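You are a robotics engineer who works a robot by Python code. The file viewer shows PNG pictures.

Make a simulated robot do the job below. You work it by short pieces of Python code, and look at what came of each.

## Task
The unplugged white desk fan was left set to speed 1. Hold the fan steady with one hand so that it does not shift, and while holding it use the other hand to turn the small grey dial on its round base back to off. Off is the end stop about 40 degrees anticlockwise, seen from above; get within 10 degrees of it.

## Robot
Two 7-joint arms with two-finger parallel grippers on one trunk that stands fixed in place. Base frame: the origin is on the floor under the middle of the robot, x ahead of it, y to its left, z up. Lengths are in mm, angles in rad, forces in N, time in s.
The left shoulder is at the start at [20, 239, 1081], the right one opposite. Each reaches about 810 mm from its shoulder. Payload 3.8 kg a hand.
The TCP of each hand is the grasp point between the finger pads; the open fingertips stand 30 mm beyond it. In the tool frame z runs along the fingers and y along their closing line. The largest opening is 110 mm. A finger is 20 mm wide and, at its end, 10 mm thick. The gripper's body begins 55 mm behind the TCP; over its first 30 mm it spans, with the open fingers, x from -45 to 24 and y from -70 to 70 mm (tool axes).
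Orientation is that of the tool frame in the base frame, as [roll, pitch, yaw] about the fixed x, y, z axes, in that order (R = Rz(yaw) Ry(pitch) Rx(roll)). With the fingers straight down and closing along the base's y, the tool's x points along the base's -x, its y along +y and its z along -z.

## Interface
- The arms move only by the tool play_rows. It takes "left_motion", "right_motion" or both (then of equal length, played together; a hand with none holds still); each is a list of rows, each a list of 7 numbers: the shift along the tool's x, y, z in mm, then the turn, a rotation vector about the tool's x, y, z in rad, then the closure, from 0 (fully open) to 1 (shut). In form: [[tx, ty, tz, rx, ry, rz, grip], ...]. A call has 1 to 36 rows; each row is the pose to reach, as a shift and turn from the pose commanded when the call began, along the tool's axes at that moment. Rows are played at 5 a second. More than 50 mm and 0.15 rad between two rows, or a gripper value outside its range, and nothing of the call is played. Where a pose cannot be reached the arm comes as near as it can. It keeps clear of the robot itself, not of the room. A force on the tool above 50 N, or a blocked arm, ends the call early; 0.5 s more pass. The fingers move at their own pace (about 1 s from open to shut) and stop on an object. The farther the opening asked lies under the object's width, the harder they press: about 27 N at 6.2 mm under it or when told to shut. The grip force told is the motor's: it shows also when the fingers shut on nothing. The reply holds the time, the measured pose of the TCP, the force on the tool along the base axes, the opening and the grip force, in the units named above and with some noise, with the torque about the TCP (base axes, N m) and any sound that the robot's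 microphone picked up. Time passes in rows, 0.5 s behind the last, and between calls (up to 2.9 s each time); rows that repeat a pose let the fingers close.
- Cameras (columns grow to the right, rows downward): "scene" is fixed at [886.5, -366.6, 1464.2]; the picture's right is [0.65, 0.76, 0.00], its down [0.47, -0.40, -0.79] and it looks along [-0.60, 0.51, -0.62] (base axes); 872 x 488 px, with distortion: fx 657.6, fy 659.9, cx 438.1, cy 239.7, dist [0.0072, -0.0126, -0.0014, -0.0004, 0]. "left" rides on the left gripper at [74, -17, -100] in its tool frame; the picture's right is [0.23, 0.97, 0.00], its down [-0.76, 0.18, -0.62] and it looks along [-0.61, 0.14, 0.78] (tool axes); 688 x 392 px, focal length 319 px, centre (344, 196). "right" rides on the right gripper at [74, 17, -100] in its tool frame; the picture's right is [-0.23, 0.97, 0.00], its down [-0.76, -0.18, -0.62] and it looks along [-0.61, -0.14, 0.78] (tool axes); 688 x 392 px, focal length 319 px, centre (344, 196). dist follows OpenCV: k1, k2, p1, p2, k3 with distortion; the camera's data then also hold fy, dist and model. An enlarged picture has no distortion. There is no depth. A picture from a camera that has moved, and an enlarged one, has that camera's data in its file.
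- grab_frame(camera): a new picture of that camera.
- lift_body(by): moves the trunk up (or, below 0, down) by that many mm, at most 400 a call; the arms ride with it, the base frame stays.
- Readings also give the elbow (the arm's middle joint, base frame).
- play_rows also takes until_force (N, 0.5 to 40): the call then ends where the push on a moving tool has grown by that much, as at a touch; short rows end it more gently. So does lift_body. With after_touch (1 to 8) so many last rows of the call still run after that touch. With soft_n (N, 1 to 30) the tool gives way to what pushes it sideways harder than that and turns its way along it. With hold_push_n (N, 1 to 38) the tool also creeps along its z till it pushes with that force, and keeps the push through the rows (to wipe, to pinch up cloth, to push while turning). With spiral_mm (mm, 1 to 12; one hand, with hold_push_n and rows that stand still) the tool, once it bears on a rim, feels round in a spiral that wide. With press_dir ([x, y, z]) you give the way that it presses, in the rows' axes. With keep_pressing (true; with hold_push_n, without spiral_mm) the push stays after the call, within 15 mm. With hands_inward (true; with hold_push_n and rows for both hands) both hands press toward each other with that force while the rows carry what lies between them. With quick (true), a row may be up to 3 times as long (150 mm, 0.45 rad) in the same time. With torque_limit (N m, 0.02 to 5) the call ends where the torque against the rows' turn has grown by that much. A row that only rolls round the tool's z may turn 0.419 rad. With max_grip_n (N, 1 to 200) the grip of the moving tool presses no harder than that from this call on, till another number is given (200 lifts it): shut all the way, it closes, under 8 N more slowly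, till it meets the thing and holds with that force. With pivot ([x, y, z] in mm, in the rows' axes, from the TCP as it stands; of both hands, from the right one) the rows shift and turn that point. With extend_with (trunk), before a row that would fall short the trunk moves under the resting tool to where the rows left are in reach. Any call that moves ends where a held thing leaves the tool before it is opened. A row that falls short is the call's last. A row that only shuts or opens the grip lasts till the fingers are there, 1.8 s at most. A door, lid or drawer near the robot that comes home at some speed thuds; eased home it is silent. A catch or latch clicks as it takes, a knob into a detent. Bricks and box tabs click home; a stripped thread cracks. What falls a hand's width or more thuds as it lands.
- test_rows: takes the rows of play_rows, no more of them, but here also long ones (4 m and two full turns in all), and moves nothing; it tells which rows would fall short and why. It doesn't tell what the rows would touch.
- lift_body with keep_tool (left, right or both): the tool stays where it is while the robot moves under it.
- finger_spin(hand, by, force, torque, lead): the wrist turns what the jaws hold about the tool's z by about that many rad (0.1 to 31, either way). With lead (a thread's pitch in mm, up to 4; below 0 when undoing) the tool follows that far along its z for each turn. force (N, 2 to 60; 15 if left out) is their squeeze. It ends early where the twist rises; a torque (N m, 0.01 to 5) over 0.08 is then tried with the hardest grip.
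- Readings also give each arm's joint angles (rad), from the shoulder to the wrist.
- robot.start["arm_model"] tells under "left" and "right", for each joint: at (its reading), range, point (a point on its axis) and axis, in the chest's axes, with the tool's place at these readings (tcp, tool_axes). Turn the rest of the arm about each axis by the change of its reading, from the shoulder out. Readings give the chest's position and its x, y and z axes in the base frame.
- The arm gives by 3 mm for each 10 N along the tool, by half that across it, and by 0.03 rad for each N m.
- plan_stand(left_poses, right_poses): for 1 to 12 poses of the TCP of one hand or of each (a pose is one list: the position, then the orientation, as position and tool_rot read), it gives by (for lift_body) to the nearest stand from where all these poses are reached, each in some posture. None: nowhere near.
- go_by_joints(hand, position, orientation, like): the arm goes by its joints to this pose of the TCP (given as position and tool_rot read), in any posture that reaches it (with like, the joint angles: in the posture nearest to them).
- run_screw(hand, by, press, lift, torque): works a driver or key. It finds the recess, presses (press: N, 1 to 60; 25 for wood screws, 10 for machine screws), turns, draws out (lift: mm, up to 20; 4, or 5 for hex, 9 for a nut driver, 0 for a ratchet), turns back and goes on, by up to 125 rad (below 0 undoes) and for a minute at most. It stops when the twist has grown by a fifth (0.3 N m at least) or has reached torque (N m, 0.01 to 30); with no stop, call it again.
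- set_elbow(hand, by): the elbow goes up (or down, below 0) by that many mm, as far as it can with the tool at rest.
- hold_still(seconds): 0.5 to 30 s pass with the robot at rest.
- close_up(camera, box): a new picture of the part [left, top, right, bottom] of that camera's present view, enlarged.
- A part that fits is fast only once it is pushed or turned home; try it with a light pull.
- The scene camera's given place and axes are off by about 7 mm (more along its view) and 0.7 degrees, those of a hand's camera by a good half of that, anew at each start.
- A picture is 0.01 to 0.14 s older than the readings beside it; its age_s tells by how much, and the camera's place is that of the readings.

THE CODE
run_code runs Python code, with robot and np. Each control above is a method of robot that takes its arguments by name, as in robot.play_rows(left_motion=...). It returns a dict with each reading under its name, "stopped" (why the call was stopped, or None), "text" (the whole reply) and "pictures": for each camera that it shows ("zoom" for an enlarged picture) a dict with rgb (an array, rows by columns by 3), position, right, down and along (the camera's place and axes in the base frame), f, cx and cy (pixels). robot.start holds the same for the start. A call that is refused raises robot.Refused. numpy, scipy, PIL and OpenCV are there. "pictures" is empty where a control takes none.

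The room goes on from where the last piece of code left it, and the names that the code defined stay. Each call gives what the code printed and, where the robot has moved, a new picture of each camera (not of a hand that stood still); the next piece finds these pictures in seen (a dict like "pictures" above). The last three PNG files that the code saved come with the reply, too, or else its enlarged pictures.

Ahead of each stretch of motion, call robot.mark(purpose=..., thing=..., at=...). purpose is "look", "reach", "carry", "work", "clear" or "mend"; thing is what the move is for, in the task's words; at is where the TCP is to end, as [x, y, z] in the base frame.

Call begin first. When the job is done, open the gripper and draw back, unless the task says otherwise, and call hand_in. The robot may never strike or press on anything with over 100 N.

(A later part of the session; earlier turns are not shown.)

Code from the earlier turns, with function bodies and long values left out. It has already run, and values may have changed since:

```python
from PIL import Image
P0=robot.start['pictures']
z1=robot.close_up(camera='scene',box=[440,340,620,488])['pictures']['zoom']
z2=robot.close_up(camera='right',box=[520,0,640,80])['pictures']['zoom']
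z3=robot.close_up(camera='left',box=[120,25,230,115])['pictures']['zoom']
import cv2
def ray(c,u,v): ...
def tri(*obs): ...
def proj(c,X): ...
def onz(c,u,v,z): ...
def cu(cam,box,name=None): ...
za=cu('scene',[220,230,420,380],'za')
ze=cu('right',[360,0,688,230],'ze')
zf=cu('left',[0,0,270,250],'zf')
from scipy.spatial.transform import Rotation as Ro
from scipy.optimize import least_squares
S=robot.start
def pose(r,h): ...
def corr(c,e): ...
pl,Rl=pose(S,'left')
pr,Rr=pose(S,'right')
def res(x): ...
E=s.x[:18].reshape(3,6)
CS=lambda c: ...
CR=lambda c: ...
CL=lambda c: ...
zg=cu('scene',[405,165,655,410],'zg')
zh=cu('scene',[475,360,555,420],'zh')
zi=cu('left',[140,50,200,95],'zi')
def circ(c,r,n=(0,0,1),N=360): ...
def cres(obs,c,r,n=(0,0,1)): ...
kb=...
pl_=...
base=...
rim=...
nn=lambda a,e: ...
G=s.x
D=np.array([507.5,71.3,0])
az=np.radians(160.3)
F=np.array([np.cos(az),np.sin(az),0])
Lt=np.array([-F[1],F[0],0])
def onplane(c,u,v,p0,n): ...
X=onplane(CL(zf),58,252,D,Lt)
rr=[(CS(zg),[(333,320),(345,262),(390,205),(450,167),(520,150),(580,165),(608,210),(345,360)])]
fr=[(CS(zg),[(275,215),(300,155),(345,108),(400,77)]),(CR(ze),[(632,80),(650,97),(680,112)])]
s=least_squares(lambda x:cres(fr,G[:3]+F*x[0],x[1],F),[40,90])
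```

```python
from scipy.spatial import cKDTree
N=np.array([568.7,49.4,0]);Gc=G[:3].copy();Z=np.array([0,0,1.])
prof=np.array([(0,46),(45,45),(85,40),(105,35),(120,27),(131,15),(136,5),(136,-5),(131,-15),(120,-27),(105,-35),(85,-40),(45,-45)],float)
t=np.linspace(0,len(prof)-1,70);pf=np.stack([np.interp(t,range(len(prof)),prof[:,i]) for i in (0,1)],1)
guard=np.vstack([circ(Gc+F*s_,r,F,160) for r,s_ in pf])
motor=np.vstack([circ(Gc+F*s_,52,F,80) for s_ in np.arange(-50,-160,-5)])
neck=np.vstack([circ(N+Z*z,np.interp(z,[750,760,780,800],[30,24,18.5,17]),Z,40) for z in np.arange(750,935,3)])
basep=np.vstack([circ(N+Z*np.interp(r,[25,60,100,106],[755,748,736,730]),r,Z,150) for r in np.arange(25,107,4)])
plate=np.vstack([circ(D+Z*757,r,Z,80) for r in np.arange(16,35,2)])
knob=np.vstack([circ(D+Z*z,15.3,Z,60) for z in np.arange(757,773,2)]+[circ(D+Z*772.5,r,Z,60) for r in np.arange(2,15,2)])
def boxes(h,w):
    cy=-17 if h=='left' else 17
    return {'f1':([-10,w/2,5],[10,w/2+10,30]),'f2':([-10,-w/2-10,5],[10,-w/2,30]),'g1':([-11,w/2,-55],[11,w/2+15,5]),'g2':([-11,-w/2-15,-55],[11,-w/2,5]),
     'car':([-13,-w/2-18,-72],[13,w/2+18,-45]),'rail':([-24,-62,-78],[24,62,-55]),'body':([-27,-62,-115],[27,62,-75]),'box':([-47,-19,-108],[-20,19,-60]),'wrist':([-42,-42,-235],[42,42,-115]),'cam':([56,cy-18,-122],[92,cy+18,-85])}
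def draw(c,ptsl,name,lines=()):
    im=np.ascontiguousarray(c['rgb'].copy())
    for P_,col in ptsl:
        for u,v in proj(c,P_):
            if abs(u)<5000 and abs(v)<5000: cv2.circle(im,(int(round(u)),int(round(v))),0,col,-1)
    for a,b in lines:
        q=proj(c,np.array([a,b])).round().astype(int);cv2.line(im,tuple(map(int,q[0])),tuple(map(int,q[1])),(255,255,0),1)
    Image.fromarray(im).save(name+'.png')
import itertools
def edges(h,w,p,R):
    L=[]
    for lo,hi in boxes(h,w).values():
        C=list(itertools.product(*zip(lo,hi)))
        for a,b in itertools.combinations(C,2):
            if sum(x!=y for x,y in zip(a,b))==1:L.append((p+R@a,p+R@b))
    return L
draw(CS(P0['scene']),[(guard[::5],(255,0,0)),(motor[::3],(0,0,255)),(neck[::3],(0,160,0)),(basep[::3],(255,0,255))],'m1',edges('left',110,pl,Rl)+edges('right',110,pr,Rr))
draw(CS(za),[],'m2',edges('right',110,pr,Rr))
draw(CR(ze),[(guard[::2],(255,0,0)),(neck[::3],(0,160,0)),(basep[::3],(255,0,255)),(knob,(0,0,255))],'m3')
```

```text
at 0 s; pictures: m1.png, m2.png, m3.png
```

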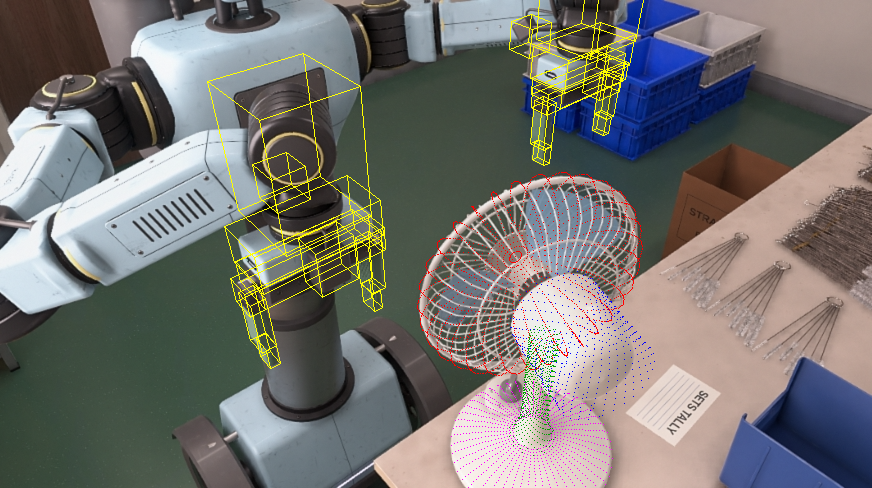

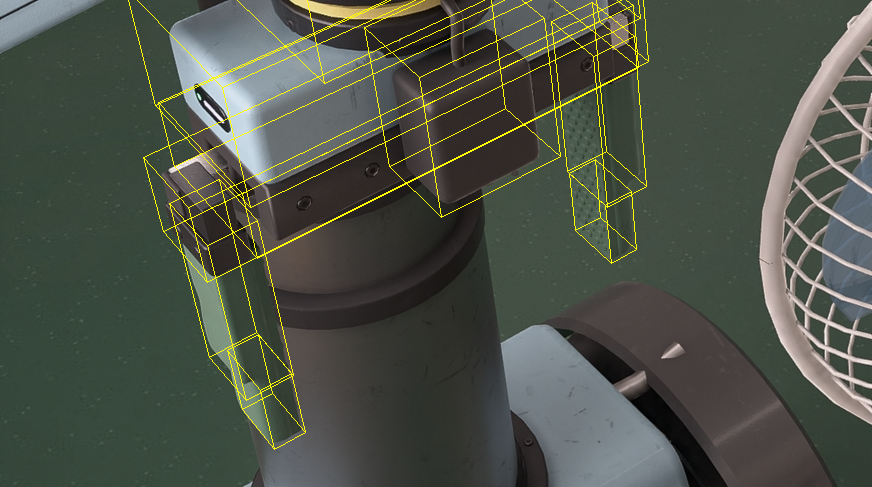

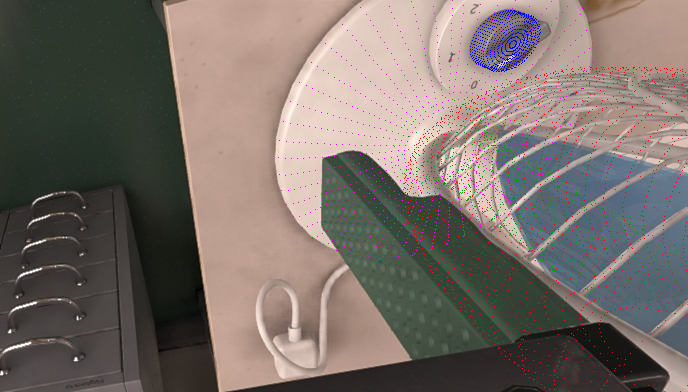

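```python
def RT(psi,th):
    psi,th=np.radians([psi,th]);z=np.array([np.cos(th)*np.cos(psi),np.cos(th)*np.sin(psi),-np.sin(th)]);y=np.array([-np.sin(psi),np.cos(psi),0]);return np.stack([np.cross(y,z),y,z],1)
table=np.array([[x,y,720] for x in np.arange(448,760,5) for y in np.arange(-122,450,5)])
OB={'guard':guard,'motor':motor,'neck':neck,'base':basep,'plate':plate,'knob':knob,'table':table}
def clear(h,w,p,R,obs=None):
    out={}
    for n,P_ in (obs or OB).items():
        Q=(P_-p)@R;best=(1e9,'')
        for bn,(lo,hi) in boxes(h,w).items():
            d=np.linalg.norm(np.maximum(0,np.maximum(np.array(lo)-Q,Q-np.array(hi))),axis=1).min()
            if d<best[0]:best=(round(float(d),1),bn)
        out[n]=best
    return out
for psi in (70,80,90):
  for th in (10,15,20):
    R=RT(psi,th);p=N+Z*800-R[:,2]*8
    c=clear('right',66,p,R);print(psi,th,{k:c[k] for k in('guard','base','table','knob')})
for th in (25,30,35,40):
  for psi in (-60,-40,-20):
    R=RT(psi,th);p=D+Z*783-R[:,2]*20
    c=clear('left',30,p,R);print(psi,th,p,c)
eul=lambda R:Ro.from_matrix(R).as_euler('xyz')
def row(p0,R0,p,R,g): return [*map(float,R0.T@(p-p0)),*map(float,Ro.from_matrix(R0.T@R).as_rotvec()),float(g)]
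for psi in (70,80,90):
    R=RT(psi,15);p=N+Z*800-R[:,2]*8
    print(psi,robot.test_rows(right_motion=[row(pr,Rr,p-R[:,2]*130,R,0),row(pr,Rr,p,R,0)])['text'])
rows=[]
R=RT(-60,30);rows.append(row(pl,Rl,D+Z*783-R[:,2]*100,R,0))
for psi in (-60,-40,-20):
    R=RT(psi,30);rows.append(row(pl,Rl,D+Z*783-R[:,2]*20,R,0))
print(robot.test_rows(left_motion=rows))
```

```text
70 10 {'guard': (8.6, 'box'), 'base': (1.6, 'cam'), 'table': (5.5, 'cam'), 'knob': (17.6, 'g1')}
70 15 {'guard': (3.8, 'box'), 'base': (9.6, 'cam'), 'table': (15.2, 'cam'), 'knob': (17.8, 'f1')}
70 20 {'guard': (0.0, 'box'), 'base': (20.0, 'cam'), 'table': (25.4, 'cam'), 'knob': (16.8, 'f1')}
80 10 {'guard': (16.3, 'box'), 'base': (1.6, 'cam'), 'table': (5.6, 'cam'), 'knob': (16.4, 'f1')}
80 15 {'guard': (10.6, 'box'), 'base': (9.6, 'cam'), 'table': (15.2, 'cam'), 'knob': (14.8, 'f1')}
80 20 {'guard': (5.6, 'box'), 'base': (20.0, 'cam'), 'table': (25.4, 'cam'), 'knob': (13.3, 'f1')}
90 10 {'guard': (23.7, 'box'), 'base': (1.6, 'cam'), 'table': (5.7, 'cam'), 'knob': (14.5, 'f1')}
90 15 {'guard': (17.6, 'box'), 'base': (9.6, 'cam'), 'table': (15.4, 'cam'), 'knob': (13.0, 'f1')}
90 20 {'guard': (12.1, 'box'), 'base': (20.0, 'cam'), 'table': (25.5, 'cam'), 'knob': (11.6, 'f1')}
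-60 25 [498.437  86.998 791.452] {'guard': (31.0, 'box'), 'motor': (132.8, 'box'), 'neck': (22.1, 'f1'), 'base': (18.9, 'f1'), 'plate': (12.7, 'f1'), 'knob': (0.0, 'f1'), 'table': (24.9, 'cam')}
-40 25 [493.615  82.951 791.452] {'guard': (42.2, 'box'), 'motor': (142.7, 'box'), 'neck': (29.7, 'f1'), 'base': (20.6, 'f1'), 'plate': (12.7, 'f1'), 'knob': (0.0, 'f1'), 'table': (48.8, 'cam')}
-20 25 [490.467  77.5   791.452] {'guard': (48.8, 'box'), 'motor': (148.5, 'box'), 'neck': (35.7, 'f1'), 'base': (21.7, 'f1'), 'plate': (12.7, 'f1'), 'knob': (0.0, 'f1'), 'table': (49.7, 'f1')}
-60 30 [498.84  86.3  793.  ] {'guard': (23.7, 'box'), 'motor': (125.3, 'box'), 'neck': (21.7, 'f1'), 'base': (18.8, 'f1'), 'plate': (12.3, 'f1'), 'knob': (0.0, 'f1'), 'table': (36.8, 'cam')}
-40 30 [494.232  82.433 793.   ] {'guard': (34.3, 'box'), 'motor': (134.7, 'box'), 'neck': (29.3, 'f1'), 'base': (20.4, 'f1'), 'plate': (12.3, 'f1'), 'knob': (0.0, 'f1'), 'table': (49.3, 'f1')}
-20 30 [491.224  77.224 793.   ] {'guard': (40.8, 'box'), 'motor': (140.4, 'box'), 'neck': (35.3, 'f1'), 'base': (21.6, 'f1'), 'plate': (12.3, 'f1'), 'knob': (0.0, 'f1'), 'table': (49.3, 'f1')}
-60 35 [499.308  85.488 794.472] {'guard': (16.5, 'box'), 'motor': (117.8, 'box'), 'neck': (21.4, 'f1'), 'base': (18.8, 'f1'), 'plate': (12.1, 'f2'), 'knob': (0.0, 'f1'), 'table': (48.7, 'cam')}
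-40 35 [494.95   81.831 794.472] {'guard': (26.4, 'box'), 'motor': (126.7, 'box'), 'neck': (28.9, 'f1'), 'base': (20.4, 'f1'), 'plate': (12.1, 'f2'), 'knob': (0.0, 'f1'), 'table': (49.1, 'f2')}
-20 35 [492.105  76.903 794.472] {'guard': (32.8, 'box'), 'motor': (132.3, 'box'), 'neck': (34.9, 'f1'), 'base': (21.6, 'f1'), 'plate': (12.1, 'f2'), 'knob': (0.0, 'f1'), 'table': (49.1, 'f2')}
-60 40 [499.84   84.568 795.856] {'guard': (9.7, 'box'), 'motor': (110.7, 'box'), 'neck': (21.2, 'f1'), 'base': (18.9, 'f1'), 'plate': (11.9, 'f1'), 'knob': (0.0, 'f1'), 'table': (48.9, 'f1')}
-40 40 [495.764  81.148 795.856] {'guard': (18.5, 'box'), 'motor': (118.9, 'box'), 'neck': (28.5, 'f1'), 'base': (20.5, 'f1'), 'plate': (11.9, 'f1'), 'knob': (0.0, 'f1'), 'table': (48.9, 'f1')}
-20 40 [493.103  76.54  795.856] {'guard': (24.7, 'box'), 'motor': (124.3, 'box'), 'neck': (34.4, 'f1'), 'base': (21.7, 'f1'), 'plate': (11.9, 'f1'), 'knob': (0.0, 'f1'), 'table': (48.9, 'f1')}
70 every row is in reach
80 right hand would fall short: row 1, 2 (row 1: joint 7 at its end (1 is at the shoulder); short by 87.0 mm and 0.698 rad; another posture of the arm reaches the last pose; with extend_with the robot looks for a place from which the rows are in reach)
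90 right hand would fall short: row 1, 2 (row 1: joint 7 at its end (1 is at the shoulder); short by 111.0 mm and 0.925 rad; another posture of the arm reaches the last pose; with extend_with the robot looks for a place from which the rows are in reach)
{'stopped': None, 'text': 'left hand would fall short: row 4 (row 4: joint 5 at its end (1 is at the shoulder); short by 3.0 mm and 0.175 rad; another posture of the arm reaches the last pose; with extend_with the robot looks for a place from which the rows are in reach)', 'left hand would fall short': 'row 4 (row 4: joint 5 at its end (1 is at the shoulder); short by 3.0 mm and 0.175 rad; another posture of the arm reaches the last pose; with extend_with the robot looks for a place from which the rows are in reach)', 'pictures': {}}
at 0 s; pictures: scene
```

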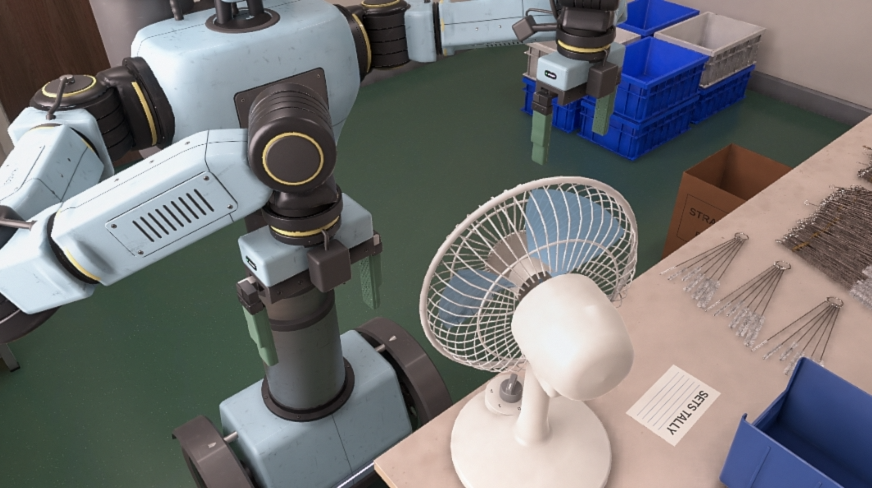

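```python
from scipy.spatial.transform import Slerp
def bez(P_,t):
    P_=[np.array(p,float) for p in P_]
    while len(P_)>1:P_=[(1-t)*a+t*b for a,b in zip(P_,P_[1:])]
    return P_[0]
sm=lambda t:(lambda u:u*u*(3-2*u))(np.clip(t,0,1))
def path(ctrl,R0,R1,w0,w1,n,rend=1.0):
    sl=Slerp([0,1],Ro.from_matrix([R0,R1]));out=[]
    for i in range(1,n+1):
        t=i/n;u=0.5*t+0.5*sm(t)
        out.append((bez(ctrl,u),sl(min(1,u/rend)).as_matrix(),w0+(w1-w0)*min(1,t*1.5)))
    return out
def rows_of(p0,R0,pa): return [row(p0,R0,p,R,1-w/110) for p,R,w in pa]
for dz in (100,140,170):
    for psi in (80,90):
        R=RT(psi,18);p=N+Z*797-R[:,2]*13;p0=pr-Z*dz;pre=p-np.array([np.cos(np.radians(psi)),np.sin(np.radians(psi)),0])*90+Z*8
        pa=path([p0,p0+[30,-20,-40],pre+[-15,-80,0],pre],Rr,R,110,66,20)+[(p,R,66)]
        print(dz,psi,robot.test_rows(right_motion=rows_of(p0,Rr,pa))['text'])
    for th in (30,35):
        R=RT(-60,th);p0=pl-Z*dz;pre=D+Z*786-R[:,2]*75
        pa=path([p0,pre-R[:,2]*40,pre],Rl,R,110,30,20)+[(D+Z*786-RT(a,th)[:,2]*20,RT(a,th),30) for a in range(-60,-9,5)]
        print(dz,'L',th,robot.test_rows(left_motion=rows_of(p0,Rl,pa))['text'])
```

```text
100 80 right hand would fall short: row 12, 13, 14, 15, 16, 17, 18, 19, 20, 21 (row 12: joint 7 at its end (1 is at the shoulder); short by 8.0 mm and 0.07 rad; another posture of the arm reaches the last pose; with extend_with the robot looks for a place from which the rows are in reach)
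100 90 right hand would fall short: row 11, 12, 13, 14, 15, 16, 17, 18, 19, 20, 21 (row 11: joint 7 at its end (1 is at the shoulder); short by 13.0 mm and 0.105 rad; another posture of the arm reaches the last pose; with extend_with the robot looks for a place from which the rows are in reach)
100 L 30 every row is in reach
100 L 35 left hand would fall short: row 18, 19, 20, 21 (row 18: joint 7 at its end (1 is at the shoulder); short by 3.0 mm and 0.035 rad; another posture of the arm reaches the last pose; with extend_with the robot looks for a place from which the rows are in reach)
140 80 right hand would fall short: row 12, 13, 14, 15, 16, 17, 18, 19, 20, 21 (row 12: joint 7 at its end (1 is at the shoulder); short by 6.0 mm and 0.052 rad; another posture of the arm reaches the last pose; with extend_with the robot looks for a place from which the rows are in reach)
140 90 right hand would fall short: row 11, 12, 13, 14, 15, 16, 17, 18, 19, 20, 21 (row 11: joint 7 at its end (1 is at the shoulder); short by 10.0 mm and 0.087 rad; another posture of the arm reaches the last pose; with extend_with the robot looks for a place from which the rows are in reach)
140 L 30 left hand would fall short: row 18, 19, 20, 21 (row 18: joint 7 at its end (1 is at the shoulder); short by 3.0 mm and 0.052 rad; another posture of the arm reaches the last pose; with extend_with the robot looks for a place from which the rows are in reach)
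140 L 35 left hand would fall short: row 19, 20, 21 (row 19: joint 7 at its end (1 is at the shoulder); short by 3.0 mm and 0.052 rad; another posture of the arm reaches the last pose; with extend_with the robot looks for a place from which the rows are in reach)
170 80 right hand would fall short: row 12, 13, 14, 15, 16, 17, 18, 19, 20, 21 (row 12: joint 7 at its end (1 is at the shoulder); short by 4.0 mm and 0.052 rad; another posture of the arm reaches the last pose; with extend_with the robot looks for a place from which the rows are in reach)
170 90 right hand would fall short: row 11, 12, 13, 14, 15, 16, 17, 18, 19, 20, 21 (row 11: joint 7 at its end (1 is at the shoulder); short by 8.0 mm and 0.087 rad; another posture of the arm reaches the last pose; with extend_with the robot looks for a place from which the rows are in reach)
170 L 30 left hand would fall short: row 18, 19, 20, 21 (row 18: joint 7 at its end (1 is at the shoulder); short by 4.0 mm and 0.052 rad; another posture of the arm reaches the last pose; with extend_with the robot looks for a place from which the rows are in reach)
170 L 35 left hand would fall short: row 19, 20, 21 (row 19: joint 7 at its end (1 is at the shoulder); short by 3.0 mm and 0.07 rad; another posture of the arm reaches the last pose; with extend_with the robot looks for a place from which the rows are in reach)
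at 0 s; pictures: scene
```

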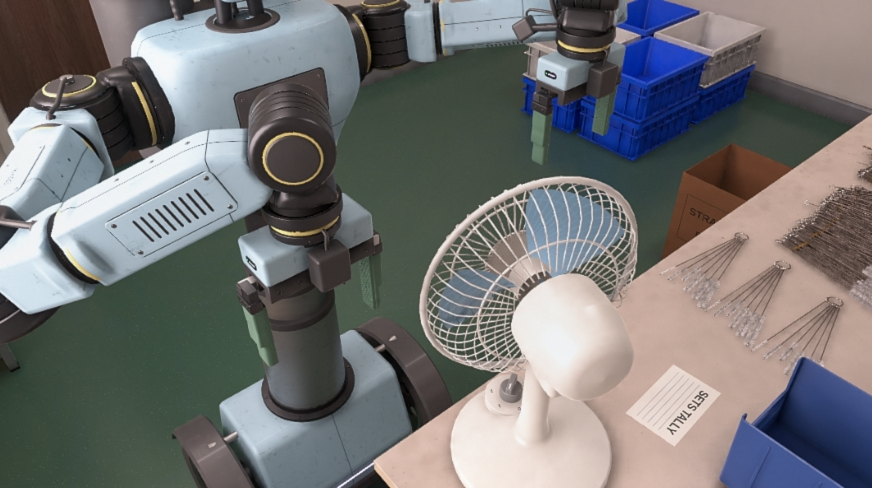

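```python
AM=S['arm_model'];CH=np.array(S['chest position'])
def fk(h,q,ch=CH):
    m=AM[h];R=np.eye(3);t=np.zeros(3);J=[]
    for i in range(7):
        a=np.array(m['axis'][i]);a=a/np.linalg.norm(a);p=np.array(m['point'][i])
        J.append((R@p+t+ch,R@a))
        Ri=Ro.from_rotvec(a*(q[i]-m['at'][i])).as_matrix()
        t=t+R@(p-Ri@p);R=R@Ri
    return R@m['tcp']+t+ch,R@np.array(m['tool_axes']).T,J
def ik(h,p,R,q0,ez,ch=CH):
    def f(q):
        pp,RR,J=fk(h,q,ch)
        return np.r_[pp-p,200*Ro.from_matrix(R.T@RR).as_rotvec(),0.1*(J[3][0][2]-ez)]
    s=least_squares(f,q0);q=(s.x+np.pi)%(2*np.pi)-np.pi
    if q[5]<0: q[5]*=-1;q[4]+=np.pi;q[6]+=np.pi;q=(q+np.pi)%(2*np.pi)-np.pi
    return q,fk(h,q,ch)[2][3][0],round(s.cost,1)
flip=np.diag([-1.,-1,1])
for dz in (0,140):
  for psi in (70,90):
    R=RT(psi,18);p=N+Z*797-R[:,2]*13
    for ez in (1020,950,880,820):
        print('R',dz,psi,*ik('right',p,R,AM['right']['at'],ez-dz/2,CH-Z*dz))
for dz in (0,140):
  for psi in (-60,-20):
    R=RT(psi,30);p=D+Z*786-R[:,2]*20
    for ez in (1140,1080,1020,950,880):
        print('L',dz,psi,*ik('left',p,R,AM['left']['at'],ez-dz/2,CH-Z*dz))
```

```text
R 0 70 [ 1.427  0.318 -2.088  1.23   0.771  0.368  0.731] [ 329.251 -315.645 1020.   ] 0.0
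R 0 70 [ 1.139  0.388 -1.562  1.229 -0.501  0.324  1.64 ] [ 301.477 -334.107  950.   ] 0.0
R 0 70 [ 0.836  0.304 -1.007  1.23  -1.34   0.584  2.084] [ 264.685 -312.071  880.   ] 0.0
R 0 70 [ 0.553 -0.116 -0.186  1.23  -2.048  1.126  1.996] [ 212.895 -196.451  822.802] 0.0
R 0 90 [ 1.452  0.088 -2.383  0.753  0.619  0.971  1.023] [ 338.441 -247.441 1020.   ] 0.0
R 0 90 [ 1.146  0.198 -1.447  0.752 -0.511  0.951  1.449] [ 315.005 -273.91   950.   ] 0.0
R 0 90 [ 0.826 -0.128 -0.117  0.754 -1.892  1.411  1.641] [ 274.909 -194.869  884.505] 0.1
R 0 90 [ 0.817 -0.127 -0.118  0.771 -1.894  1.41   1.648] [ 273.182 -195.108  882.218] 20.1
R 140 70 [ 1.64   0.446 -1.928  1.466  0.083  0.218  1.517] [ 323.06  -353.517  950.   ] 0.0
R 140 70 [ 1.364  0.483 -1.506  1.466 -1.039  0.353  2.387] [ 313.571 -362.877  880.   ] 0.0
R 140 70 [ 1.089  0.411 -1.076  1.467 -1.491  0.62   2.566] [ 297.856 -344.24   810.   ] 0.0
R 140 70 [ 0.862  0.229 -0.666  1.467 -1.788  0.922  2.537] [ 276.908 -294.643  750.   ] 0.0
R 140 90 [ 1.644  0.299 -2.016  1.08   0.154  0.806  1.403] [ 336.306 -308.936  950.   ] 0.0
R 140 90 [ 1.369  0.343 -1.456  1.08  -0.562  0.864  1.782] [ 328.092 -320.19   880.   ] 0.0
R 140 90 [ 1.094  0.227 -0.862  1.08  -1.198  1.106  2.019] [ 312.659 -290.055  810.   ] 0.0
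R 140 90 [ 0.903 -0.136 -0.107  1.082 -1.927  1.547  2.024] [ 288.915 -192.436  764.935] 1.1
L 0 -60 [ 1.862  0.424 -2.691  1.769  1.82   0.486 -0.041] [ 314.47   359.185 1140.   ] 0.0
L 0 -60 [ 1.646  0.67  -2.3    1.769  1.809  0.164 -0.29 ] [ 287.414  421.222 1080.   ] 0.0
L 0 -60 [ 1.365  0.792 -1.893  1.769 -1.899  0.101 -3.064] [ 259.516  448.174 1020.   ] 0.0
L 0 -60 [ 0.987  0.81  -1.383  1.769 -1.793  0.376  2.894] [226.305 451.853 950.   ] 0.0
L 0 -60 [ 0.642  0.693 -0.895  1.77  -1.88   0.665  2.737] [192.396 426.44  880.   ] 0.0
L 0 -20 [ 1.842  0.237 -2.596  2.01   3.125  1.037 -0.696] [ 332.482  299.06  1140.   ] 0.0
L 0 -20 [ 1.639  0.469 -2.309  2.01   3.136  1.034 -1.07 ] [ 318.418  364.538 1080.   ] 0.0
L 0 -20 [ 1.402  0.606 -2.011  2.01  -3.138  1.033 -1.376] [ 294.401  399.978 1020.   ] 0.0
L 0 -20 [ 1.078  0.672 -1.623  2.01  -3.128  1.036 -1.711] [257.971 415.937 950.   ] 0.0
L 0 -20 [ 0.73   0.629 -1.21   2.01  -3.119  1.041 -2.06 ] [212.797 405.507 880.   ] 0.0
L 140 -60 [ 2.156  0.617 -2.525  1.942  1.524  0.161  0.323] [ 261.035  411.002 1070.   ] 0.0
L 140 -60 [ 1.934  0.789 -2.197  1.942 -1.446  0.1    3.136] [ 254.632  450.265 1010.   ] 0.0
L 140 -60 [ 1.649  0.88  -1.824  1.942 -1.623  0.326 -3.108] [247.724 468.475 950.   ] 0.0
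L 140 -60 [ 1.277  0.884 -1.354  1.942 -1.725  0.578  3.115] [239.175 469.313 880.   ] 0.0
L 140 -60 [ 0.945  0.779 -0.918  1.942 -1.825  0.837  3.033] [230.098 448.13  810.   ] 0.0
L 140 -20 [ 2.095  0.478 -2.338  2.192 -2.789  0.933 -1.102] [ 286.767  367.821 1070.   ] 0.0
L 140 -20 [ 1.879  0.617 -2.086  2.192 -2.742  1.024 -1.378] [ 289.479  403.78  1010.   ] 0.0
L 140 -20 [ 1.637  0.694 -1.813  2.192 -2.726  1.113 -1.61 ] [286.432 422.353 950.   ] 0.0
L 140 -20 [ 1.332  0.711 -1.475  2.192 -2.735  1.213 -1.858] [277.024 426.358 880.   ] 0.0
L 140 -20 [ 1.033  0.648 -1.14   2.192 -2.771  1.311 -2.109] [261.322 411.366 810.   ] 0.0
at 0 s; pictures: none, as the robot has not moved
```

```python
RU=lambda psi,th:RT(psi,th)@flip
for psi in (75,80,85,90):
  for th in (5,10,15):
    R=RU(psi,th);p=N+Z*803-R[:,2]*10
    c=clear('right',66,p,R);print(psi,th,{k:c[k] for k in('guard','motor','base','table','knob')})
for th in (15,20,25,30):
  for psi in (-60,-20):
    R=RU(psi,th);p=D+Z*786-R[:,2]*18
    c=clear('left',24,p,R);print(psi,th,p,{k:c[k] for k in('guard','neck','base','table','knob')})
    for ez in (1080,1040,980): print('    ',*ik('left',p,R,AM['left']['at'],ez))
```

```text
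75 5 {'guard': (14.4, 'cam'), 'motor': (64.3, 'cam'), 'base': (17.7, 'box'), 'table': (42.3, 'box'), 'knob': (20.9, 'g2')}
75 10 {'guard': (9.0, 'cam'), 'motor': (52.8, 'cam'), 'base': (24.9, 'box'), 'table': (48.9, 'box'), 'knob': (20.2, 'f2')}
75 15 {'guard': (5.3, 'cam'), 'motor': (41.6, 'cam'), 'base': (32.3, 'box'), 'table': (55.7, 'box'), 'knob': (18.9, 'f2')}
80 5 {'guard': (20.8, 'cam'), 'motor': (61.5, 'cam'), 'base': (17.7, 'box'), 'table': (42.3, 'box'), 'knob': (20.5, 'f2')}
80 10 {'guard': (15.1, 'cam'), 'motor': (50.2, 'cam'), 'base': (24.9, 'box'), 'table': (48.9, 'box'), 'knob': (19.0, 'f2')}
80 15 {'guard': (10.7, 'cam'), 'motor': (39.0, 'cam'), 'base': (32.3, 'box'), 'table': (55.7, 'box'), 'knob': (17.5, 'f2')}
85 5 {'guard': (26.9, 'cam'), 'motor': (58.3, 'cam'), 'base': (17.7, 'box'), 'table': (42.3, 'box'), 'knob': (19.7, 'f2')}
85 10 {'guard': (21.2, 'cam'), 'motor': (47.1, 'cam'), 'base': (24.9, 'box'), 'table': (48.9, 'box'), 'knob': (18.2, 'f2')}
85 15 {'guard': (16.2, 'cam'), 'motor': (36.2, 'cam'), 'base': (32.3, 'box'), 'table': (55.7, 'box'), 'knob': (16.7, 'f2')}
90 5 {'guard': (33.0, 'cam'), 'motor': (54.9, 'cam'), 'base': (17.7, 'box'), 'table': (42.3, 'box'), 'knob': (19.3, 'f2')}
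90 10 {'guard': (27.2, 'cam'), 'motor': (44.0, 'cam'), 'base': (24.9, 'box'), 'table': (48.9, 'box'), 'knob': (17.8, 'f2')}
90 15 {'guard': (21.4, 'cam'), 'motor': (33.3, 'cam'), 'base': (32.3, 'box'), 'table': (55.7, 'box'), 'knob': (16.4, 'f2')}
-60 15 [498.807  86.357 790.659] {'guard': (27.9, 'cam'), 'neck': (23.1, 'f2'), 'base': (21.9, 'f2'), 'table': (40.8, 'box'), 'knob': (1.1, 'f2')}
     [ 1.659  0.546 -2.55   1.695  1.658  0.676  3.063] [ 305.408  391.671 1080.   ] 0.0
     [ 1.491  0.696 -2.257  1.695  1.479  0.459  3.064] [ 279.975  427.56  1040.   ] 0.0
     [ 1.176  0.81  -1.794  1.695  0.982  0.197 -2.935] [242.357 451.848 980.   ] 0.0
-20 15 [491.162  77.247 790.659] {'guard': (56.0, 'f1'), 'neck': (34.6, 'f2'), 'base': (24.2, 'f1'), 'table': (43.9, 'box'), 'knob': (1.1, 'f1')}
     [ 1.651  0.299 -2.551  1.959  2.831  1.3    2.445] [ 334.197  317.534 1080.   ] 0.0
     [ 1.507  0.459 -2.341  1.959  2.764  1.224  2.225] [ 316.782  362.19  1040.   ] 0.0
     [ 1.252  0.612 -2.008  1.959  2.704  1.11   1.939] [281.563 401.557 980.   ] 0.0
-60 20 [499.043  85.948 792.156] {'guard': (18.1, 'cam'), 'neck': (22.5, 'f2'), 'base': (21.4, 'f2'), 'table': (48.5, 'box'), 'knob': (0.2, 'f1')}
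     [ 1.655  0.602 -2.458  1.725  1.65   0.494  3.037] [ 297.571  405.425 1080.   ] 0.0
     [ 1.482  0.728 -2.177  1.725  1.493  0.294  3.036] [ 274.565  434.769 1040.   ] 0.0
     [ 1.165  0.82  -1.725  1.725  0.381  0.059 -2.336] [240.203 454.065 980.   ] 0.0
-20 20 [491.606  77.085 792.156] {'guard': (50.9, 'cam'), 'neck': (33.9, 'f2'), 'base': (23.7, 'f1'), 'table': (51.8, 'box'), 'knob': (0.3, 'f2')}
     [ 1.647  0.37  -2.465  1.983  2.904  1.194  2.327] [ 328.468  337.507 1080.   ] 0.0
     [ 1.5    0.505 -2.263  1.983  2.87   1.142  2.112] [ 311.357  374.448 1040.   ] 0.0
     [ 1.241  0.634 -1.935  1.983  2.843  1.066  1.82 ] [278.126 406.934 980.   ] 0.0
-60 25 [499.343  85.428 793.607] {'guard': (8.1, 'cam'), 'neck': (22.1, 'f2'), 'base': (21.0, 'f2'), 'table': (51.9, 'f2'), 'knob': (0.0, 'f1')}
     [ 1.651  0.639 -2.377  1.748  1.681  0.325  2.99 ] [ 292.081  414.212 1080.   ] 0.0
     [ 1.474  0.747 -2.104  1.748  1.588  0.139  2.938] [ 271.389  438.812 1040.   ] 0.0
     [ 1.157  0.821 -1.663  1.749 -1.572  0.115 -0.38 ] [240.145 454.125 980.   ] 0.0
-20 25 [492.17   76.88  793.607] {'guard': (39.4, 'cam'), 'neck': (33.5, 'f2'), 'base': (23.4, 'f2'), 'table': (51.9, 'f2'), 'knob': (0.0, 'f1')}
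     [ 1.643  0.424 -2.386  1.997  3.008  1.103  2.205] [ 323.289  352.351 1080.   ] 0.0
     [ 1.493  0.54  -2.187  1.997  2.998  1.077  1.993] [ 307.021  383.357 1040.   ] 0.0
     [ 1.231  0.647 -1.864  1.997  2.994  1.039  1.698] [276.065 410.044 980.   ] 0.0
-60 30 [499.706  84.8   795.   ] {'guard': (0.0, 'cam'), 'neck': (21.8, 'f2'), 'base': (20.6, 'f2'), 'table': (51.3, 'f2'), 'knob': (0.0, 'f1')}
     [ 1.646  0.662 -2.303  1.764  1.81   0.168  2.856] [ 288.842  419.12  1080.   ] 0.0
     [ 1.467  0.755 -2.037  1.764 -2.829  0.031  1.075] [ 270.341  440.118 1040.   ] 0.0
     [ 1.154  0.813 -1.608  1.764 -1.784  0.254 -0.16 ] [242.045 452.173 980.   ] 0.0
-20 30 [492.852  76.632 795.   ] {'guard': (27.8, 'cam'), 'neck': (33.1, 'f2'), 'base': (23.0, 'f2'), 'table': (51.3, 'f1'), 'knob': (0.0, 'f1')}
     [ 1.639  0.464 -2.312  2.002  3.136  1.029  2.076] [ 319.047  363.043 1080.   ] 0.0
     [ 1.486  0.564 -2.116  2.002 -3.141  1.029  1.867] [ 303.922  389.329 1040.   ] 0.0
     [ 1.223  0.652 -1.796  2.002 -3.132  1.03   1.575] [275.365 411.083 980.   ] 0.0
at 0 s; pictures: none, as the robot has not moved
```

```python
RG=RU(87,8);pG=N+Z*817-RG[:,2]*11
print(pG,clear('right',66,pG,RG))
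preG=pG-RG[:,2]*62
ctrl=[pr,pr+[35,-5,-100],preG+[-15,-120,0],preG]
paR=path(ctrl,Rr,RG,110,68,26,rend=0.8)
for p,R,w in paR:
    c=clear('right',w,p,R);k=min(c,key=lambda k:c[k][0]);print(p,round(w),k,c[k], 'wrist',p-R[:,2]*190)
rowsR=rows_of(pr,Rr,paR)
A=np.array(rowsR);print(np.linalg.norm(np.diff(A[:,:3],axis=0),axis=1).max(),np.linalg.norm(np.diff(A[:,3:6],axis=0),axis=1).max())
print(robot.test_rows(right_motion=rowsR+[row(pr,Rr,pG,RG,.4)])['text'])
```

```text
[568.13   38.522 818.531] {'guard': (17.2, 'rail'), 'motor': (40.9, 'cam'), 'neck': (16.0, 'f1'), 'base': (35.9, 'box'), 'plate': (47.5, 'f2'), 'knob': (32.4, 'f2'), 'table': (60.3, 'box')}
[ 460.575 -164.877 1020.384] 108 guard (36.6, 'g1') wrist [ 465.969 -170.696 1210.218]
[ 463.359 -165.087 1012.748] 105 guard (35.5, 'g1') wrist [ 474.891 -178.159 1201.947]
[ 466.641 -165.162 1004.012] 103 guard (34.9, 'g1') wrist [ 484.799 -186.822 1191.898]
[ 470.408 -165.023  994.305] 100 guard (35.2, 'g1') wrist [ 495.393 -196.554 1179.997]
[ 474.638 -164.589  983.768] 98 guard (35.0, 'g1') wrist [ 506.348 -207.178 1166.198]
[ 479.296 -163.774  972.551] 95 guard (34.5, 'g1') wrist [ 517.314 -218.464 1150.494]
[ 484.342 -162.488  960.819] 93 guard (34.6, 'f1') wrist [ 527.934 -230.133 1132.935]
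[ 489.72  -160.647  948.742] 91 guard (36.2, 'f1') wrist [ 537.855 -241.852 1113.633]
[ 495.368 -158.168  936.5  ] 88 guard (38.7, 'f1') wrist [ 546.743 -253.253 1092.768]
[ 501.212 -154.977  924.275] 86 guard (42.3, 'f1') wrist [ 554.301 -263.945 1070.588]
[ 507.173 -151.009  912.247] 83 guard (47.4, 'f1') wrist [ 560.285 -273.529 1047.406]
[ 513.167 -146.218  900.593] 81 guard (52.8, 'f1') wrist [ 564.515 -281.623 1023.592]
[ 519.108 -140.57   889.48 ] 78 guard (58.2, 'f1') wrist [ 566.887 -287.883  999.553]
[ 524.911 -134.058  879.058] 76 guard (63.6, 'f1') wrist [ 567.375 -292.024  975.721]
[ 530.494 -126.697  869.46 ] 74 guard (67.6, 'f1') wrist [ 566.033 -293.84   952.526]
[ 535.783 -118.528  860.793] 71 guard (70.9, 'f1') wrist [ 562.99  -293.22   930.382]
[ 540.713 -109.624  853.138] 69 guard (65.7, 'f2') wrist [ 558.44  -290.155  909.658]
[ 545.232 -100.087  846.542] 68 guard (58.4, 'f2') wrist [ 552.626 -284.746  890.663]
[549.299 -90.051 841.022] 68 guard (50.8, 'f2') wrist [ 545.829 -277.199  873.632]
[552.89  -79.678 836.559] 68 guard (44.5, 'f2') wrist [ 543.043 -267.571  863.002]
[555.997 -69.162 833.103] 68 guard (40.8, 'f2') wrist [ 546.15  -257.056  859.546]
[558.625 -58.724 830.569] 68 guard (37.1, 'f2') wrist [ 548.778 -246.617  857.012]
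[560.795 -48.603 828.848] 68 guard (33.3, 'f2') wrist [ 550.948 -236.496  855.291]
[562.539 -39.06  827.806] 68 guard (29.8, 'f2') wrist [ 552.692 -226.953  854.249]
[563.897 -30.365 827.295] 68 guard (26.7, 'f2') wrist [ 554.05  -218.258  853.738]
[564.917 -22.79  827.16 ] 68 guard (24.0, 'f2') wrist [ 555.07  -210.684  853.603]
13.997979766511321 0.12294625528283157
every row is in reach
at 0 s; pictures: scene
```

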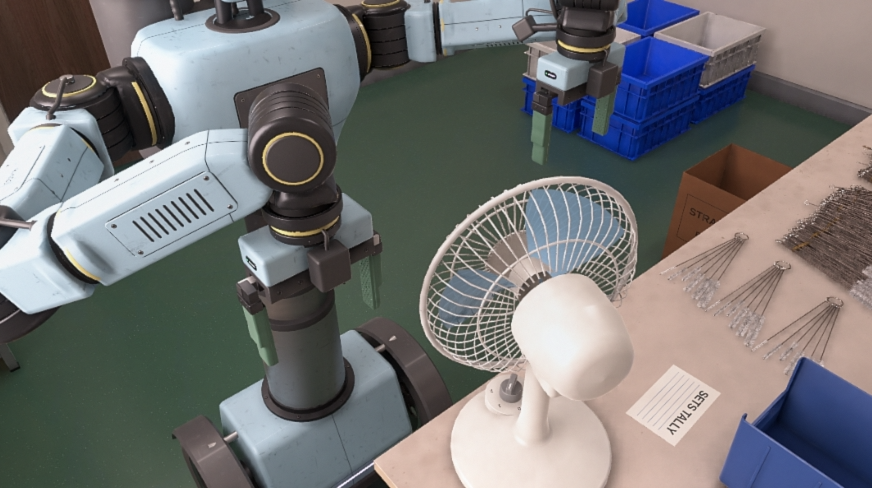

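```python
robot.mark(purpose='reach',thing='neck of the white desk fan',at=[float(v) for v in pG])
r=robot.play_rows(right_motion=rowsR);print(r['text'])
cmdR=(preG.copy(),RG.copy())
```

```text
t: 5.6
left_position: [410.9, 259.4, 1060.3]
left_tool_rot: [-3.141, 0.0, -3.14]
left_ft_force: [-0.4, -0.4, 1.2]
left_torque: [-0.01, 0.02, 0.0]
left_gripper_width: 110.1
left_gripper_force: 0.1
left_joint angles: [1.688, 0.876, -1.183, 1.82, -1.363, 2.011, -2.136]
left_elbow: [248.0, 470.0, 1119.4]
right_position: [563.4, -22.4, 826.4]
right_tool_rot: [3.132, -1.43, 1.535]
right_ft_force: [0.2, 0.1, 0.8]
right_torque: [0.03, 0.02, 0.0]
right_gripper_width: 68.2
right_gripper_force: 0.0
right_joint angles: [0.969, 0.342, -1.086, 0.915, -0.667, 1.033, -1.669]
right_elbow: [286.2, -320.9, 912.3]
right joints allow a turn about the tool's z of: [5.236, -1.396]
trunk travel left (down, up): [-178.0, 392.0]
chest position: [0.3, -0.5, 1079.3]
chest axes: [[1.0, 0.0, 0.0], [0.0, 1.0, -0.0001], [0.0, 0.0001, 1.0]]
at 6 s; pictures: scene, right
```

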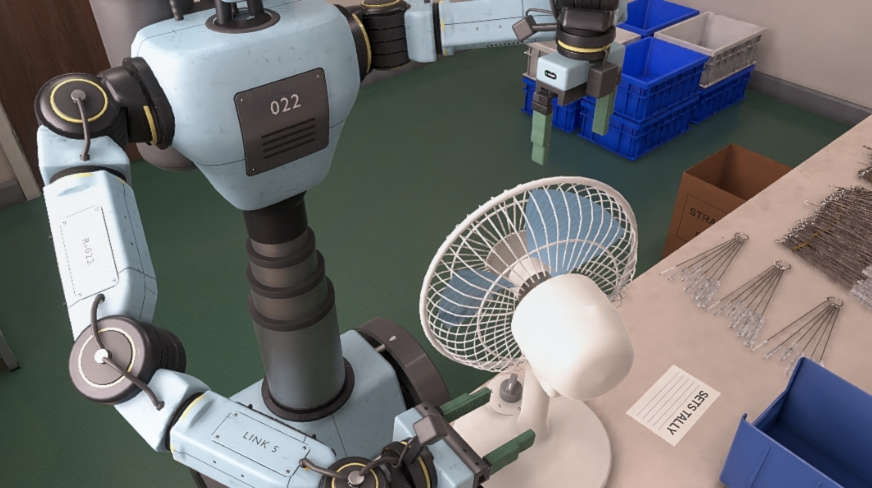

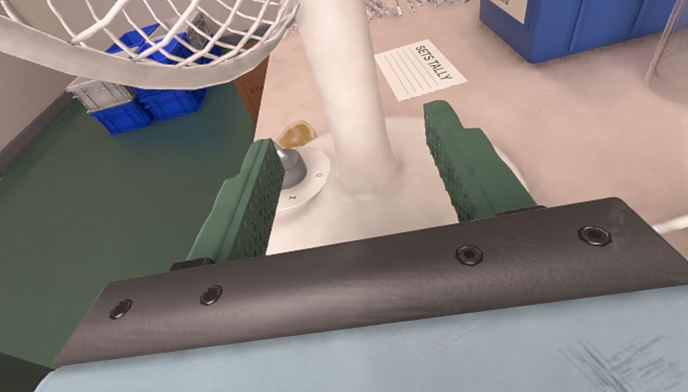

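```python
r1=r;P1=dict(seen)
ya=cu('right',[230,0,480,230],'ya')
yb=cu('scene',[420,360,570,488],'yb')
p1,R1=pose(r1,'right')
draw(CR(ya),[(guard,(255,0,0)),(neck,(0,160,0)),(basep[::3],(255,0,255)),(knob,(0,0,255))],'m3',edges('right',68.2,p1,R1)[:24])
```

```text
at 6 s; pictures: ya.png, yb.png, m3.png
```

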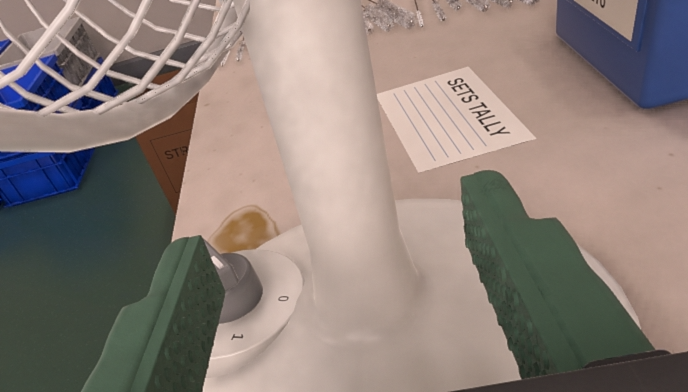

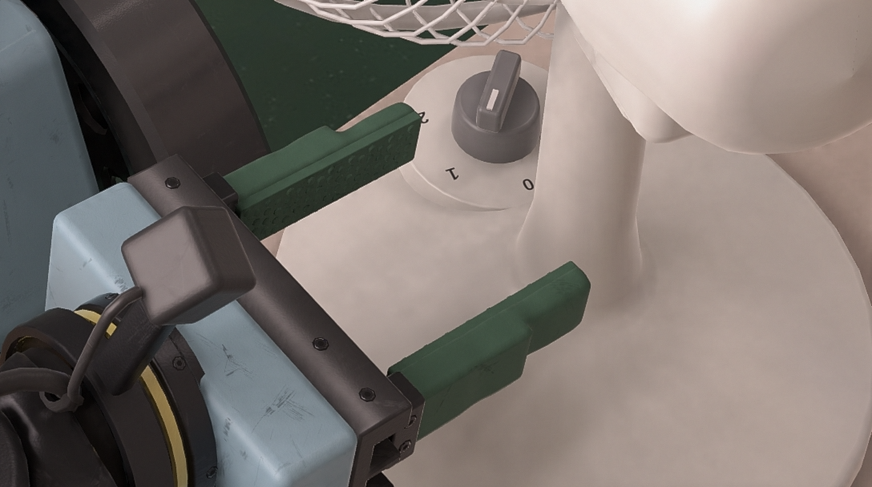

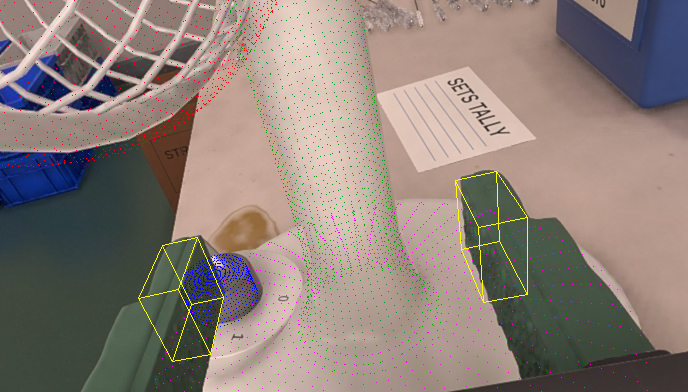

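```python
robot.mark(purpose='reach',thing='neck of the white desk fan',at=[float(v) for v in pG])
rows=[row(p1,R1,p1+(pG-p1)*sm(i/6),R1,1-(68-(14*i/6))/110) for i in range(1,7)]
rows+=[row(p1,R1,pG,R1,1-w/110) for w in (44,36,28,20,20)]
r=robot.play_rows(right_motion=rows);print(r['text']);r2=r
gR=1-20/110
```

```text
t: 9.0
left_position: [410.9, 259.4, 1060.2]
left_tool_rot: [-3.141, 0.0, -3.14]
left_ft_force: [0.4, -0.1, 0.0]
left_mean force: [0.0, -0.09, 0.03]
left_torque: [-0.01, -0.01, -0.02]
left_gripper_width: 110.1
left_gripper_force: 0.1
left_joint angles: [1.688, 0.876, -1.183, 1.82, -1.363, 2.011, -2.136]
left_elbow: [243.2, 467.3, 1118.0]
right_position: [569.5, 37.5, 820.0]
right_tool_rot: [3.141, -1.434, 1.521]
right_ft_force: [-0.6, 0.6, 0.8]
right_mean force: [-0.31, -0.18, -0.03]
right_torque: [0.04, 0.02, 0.03]
right_gripper_width: 33.3
right_gripper_force: 27.3
right_joint angles: [0.988, 0.187, -1.096, 0.789, -0.693, 0.988, -1.689]
right_elbow: [295.0, -273.2, 914.3]
right joints allow a turn about the tool's z of: [5.061, -1.396]
trunk travel left (down, up): [-178.0, 392.0]
chest position: [0.3, -0.5, 1079.3]
chest axes: [[1.0, 0.0, 0.0], [0.0, 1.0, 0.0], [0.0, 0.0, 1.0]]
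at 9 s; pictures: scene, right
```

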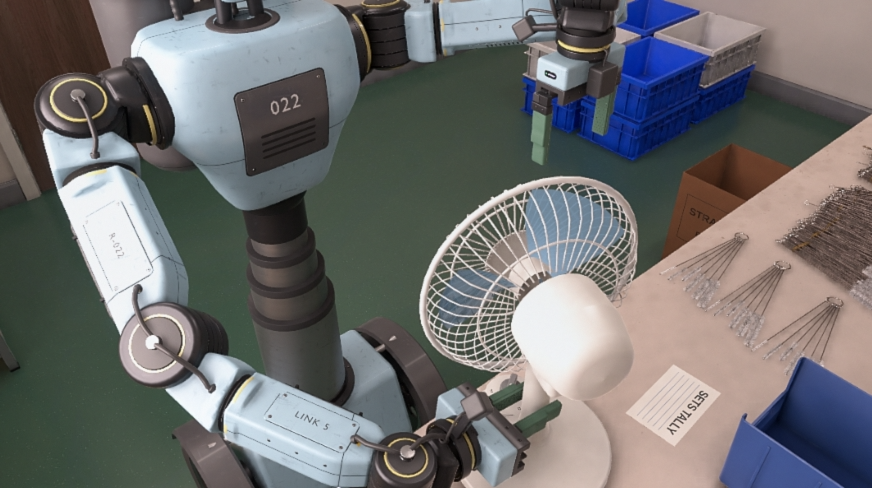

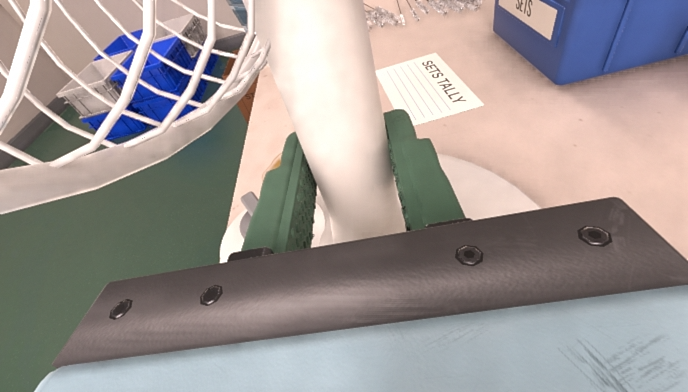

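```python
yc=cu('scene',[405,165,655,410],'yc')
def shift(a,b,box):
    l,t,r_,b_=box;g=lambda z:cv2.cvtColor(z['rgb'],cv2.COLOR_RGB2GRAY)[t:b_,l:r_].astype(np.float32)
    return cv2.phaseCorrelate(g(a),g(b))
print(shift(zg,yc,(380,10,660,200)),shift(zg,yc,(210,150,400,380)),zg['f'])
yd=cu('right',[200,150,340,270],'yd')
p2,R2=pose(r2,'right')
rh=np.vstack([np.linspace(a,b,15) for a,b in edges('right',33.3,p2,R2)]);OB['righthand']=rh
TH=18
RD=RU(-60.3,TH)
def dialpose(psi,zc=774.8,past=8):
    R=RU(psi,TH);hdir=np.array([np.cos(np.radians(psi)),np.sin(np.radians(psi)),0])
    return D+hdir*past+Z*zc-R@[-10,0,30],R
pD,RD=dialpose(-60.3);print(pD,clear('left',36,pD,RD))
print(clear('left',30,*dialpose(-18)))
preD=pD-RD[:,2]*60
q0=np.array(r2['left_joint angles'])
for ez in (1080,1060):
    q,e,c=ik('left',preD,RD,q0,ez)
    if q[4]>0:q[4]-=np.pi;q[5]*=-1;q[6]=(q[6]+2*np.pi)%(2*np.pi)-np.pi
    print(q,e,c)
    if ez==1080:qL=q
for t in np.linspace(0,1,15):
    p,R,J=fk('left',q0+(qL-q0)*t);c=clear('left',110,p,R);k=min(c,key=lambda k:c[k][0]);print(p,R[:,2],k,c[k],J[3][0])
```

```text
((-0.06002617416248768, 0.02431699951418409), 0.9834197599578787) ((-0.017245299236066103, -0.030160316825174505), 0.9748289840088951) 1311.5
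[498.858  86.45  793.581] {'guard': (21.6, 'cam'), 'motor': (119.7, 'cam'), 'neck': (20.5, 'f2'), 'base': (23.2, 'f2'), 'plate': (17.8, 'f1'), 'knob': (5.7, 'f1'), 'table': (47.4, 'box'), 'righthand': (14.5, 'f2')}
{'guard': (54.3, 'f1'), 'motor': (148.8, 'cam'), 'neck': (34.9, 'f1'), 'base': (26.0, 'f1'), 'plate': (17.8, 'f1'), 'knob': (3.7, 'f2'), 'table': (51.2, 'box'), 'righthand': (26.3, 'f2')}
[ 1.668  0.833 -2.419  1.852 -1.731 -0.447 -0.017] [ 252.591  463.801 1080.   ] 0.0
[ 1.568  0.897 -2.268  1.852 -1.847 -0.352  0.037] [ 239.167  476.056 1060.   ] 0.0
[ 412.018  258.72  1059.427] [-0.001 -0.    -1.   ] guard (108.7, 'g2') [ 244.873  468.432 1117.177]
[ 431.227  236.22  1033.572] [ 0.046 -0.077 -0.996] guard (70.7, 'g2') [ 246.57   467.176 1114.583]
[ 449.02   215.777 1008.27 ] [ 0.096 -0.151 -0.984] guard (37.1, 'f2') [ 248.096  466.056 1111.897]
[465.102 197.441 983.713] [ 0.146 -0.222 -0.964] guard (8.5, 'f2') [ 249.445  465.075 1109.14 ]
[479.182 181.233 960.088] [ 0.197 -0.291 -0.936] guard (0.0, 'f2') [ 250.614  464.239 1106.331]
[490.985 167.148 937.585] [ 0.246 -0.357 -0.901] guard (0.0, 'g2') [ 251.599  463.55  1103.492]
[500.267 155.17  916.382] [ 0.292 -0.42  -0.859] guard (0.0, 'car') [ 252.401  463.009 1100.644]
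[506.819 145.282 896.652] [ 0.334 -0.482 -0.81 ] guard (0.0, 'car') [ 253.021  462.617 1097.808]
[510.481 137.474 878.558] [ 0.372 -0.541 -0.755] guard (0.0, 'car') [ 253.459  462.372 1095.005]
[511.152 131.752 862.253] [ 0.404 -0.597 -0.693] guard (0.0, 'f2') [ 253.721  462.272 1092.255]
[508.788 128.142 847.879] [ 0.43  -0.651 -0.626] guard (0.0, 'f2') [ 253.81   462.315 1089.58 ]
[503.418 126.688 835.567] [ 0.449 -0.702 -0.553] guard (2.4, 'g2') [ 253.733  462.496 1086.998]
[495.138 127.46  825.437] [ 0.462 -0.748 -0.476] guard (21.0, 'g2') [ 253.499  462.808 1084.529]
[484.115 130.538 817.593] [ 0.469 -0.79  -0.394] guard (38.1, 'f2') [ 253.115  463.246 1082.191]
[470.586 136.017 812.122] [ 0.471 -0.826 -0.309] guard (52.6, 'f2') [ 252.591  463.801 1080.   ]
at 9 s; pictures: yc.png, yd.png
```

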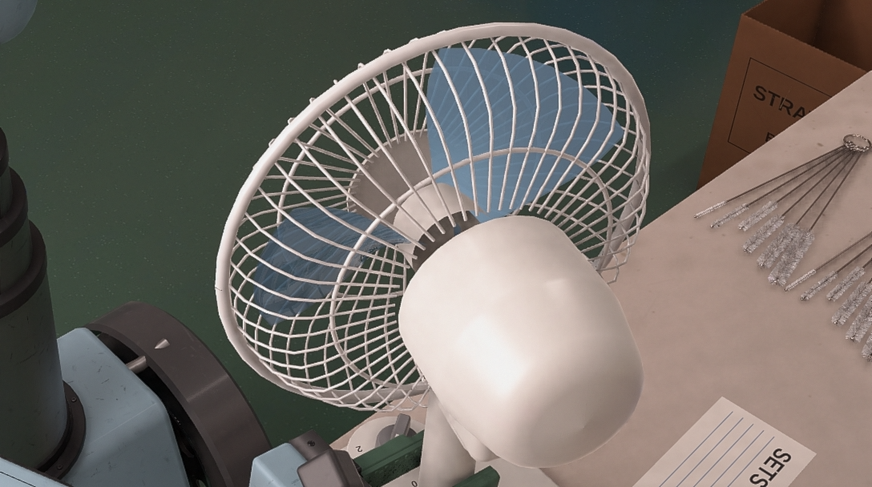

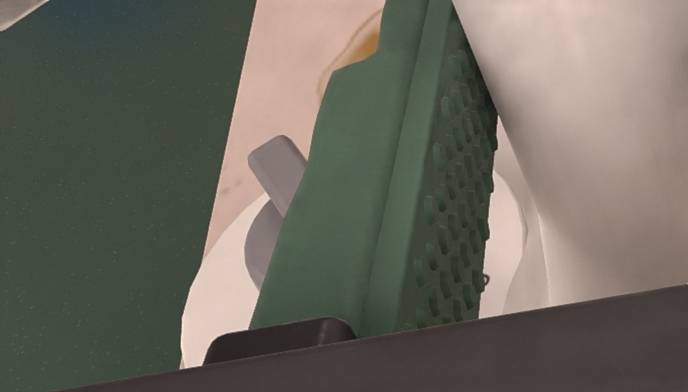

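```python
def ikf(p,R,ez):
    def f(q):
        pp,RR,J=fk('left',q);return np.r_[pp-p,200*Ro.from_matrix(R.T@RR).as_rotvec(),0.1*(J[3][0][2]-ez)]
    return least_squares(f,qL).x
for W,psi,th in [((425,215,840),-60,18),((410,215,845),-58,18),((400,200,845),-55,18),((405,235,850),-60,18),((390,220,860),-55,18)]:
    W=np.array(W,float);q=ikf(W,RU(psi,th),1090)
    best=(1e9,)
    for t in np.linspace(0,1,21):
        p,R,J=fk('left',q0+(q-q0)*t);c=clear('left',110,p,R);k=min(c,key=lambda k:c[k][0]);best=min(best,(c[k][0],k,round(t,2),tuple(p.round())))
    print(W,psi,q,best)
for psi in (-60,-50,-40,-30,-18): print(ikf(*dialpose(psi),1070))
```

```text
[425. 215. 840.] -60 [ 1.804  1.164 -2.489  1.996 -2.259 -0.392  0.367] (0.0, 'guard', np.float64(0.35), (np.float64(508.0), np.float64(234.0), np.float64(953.0)))
[410. 215. 845.] -58 [ 1.837  1.217 -2.518  2.076 -2.145 -0.344  0.235] (3.1, 'guard', np.float64(0.35), (np.float64(494.0), np.float64(234.0), np.float64(951.0)))
[400. 200. 845.] -55 [ 1.832  1.204 -2.535  2.159 -1.726 -0.332 -0.177] (6.7, 'guard', np.float64(0.45), (np.float64(468.0), np.float64(203.0), np.float64(916.0)))
[405. 235. 850.] -60 [ 1.887  1.28  -2.542  2.049 -2.481 -0.38   0.543] (17.3, 'guard', np.float64(0.3), (np.float64(504.0), np.float64(256.0), np.float64(974.0)))
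[390. 220. 860.] -55 [ 1.933  1.319 -2.582  2.191 -2.024 -0.267  0.095] (18.3, 'guard', np.float64(0.4), (np.float64(481.0), np.float64(241.0), np.float64(940.0)))
[ 1.617  0.63  -2.412  1.719 -1.535 -0.499 -0.101]
[ 1.617  0.619 -2.418  1.828 -1.04  -0.592 -0.522]
[ 1.616  0.572 -2.429  1.909 -0.708 -0.781 -0.747]
[ 1.615  0.494 -2.438  1.961 -0.479 -1.002 -0.831]
[ 1.613  0.371 -2.438  1.981 -0.245 -1.257 -0.831]
at 9 s; pictures: none, as the robot has not moved
```

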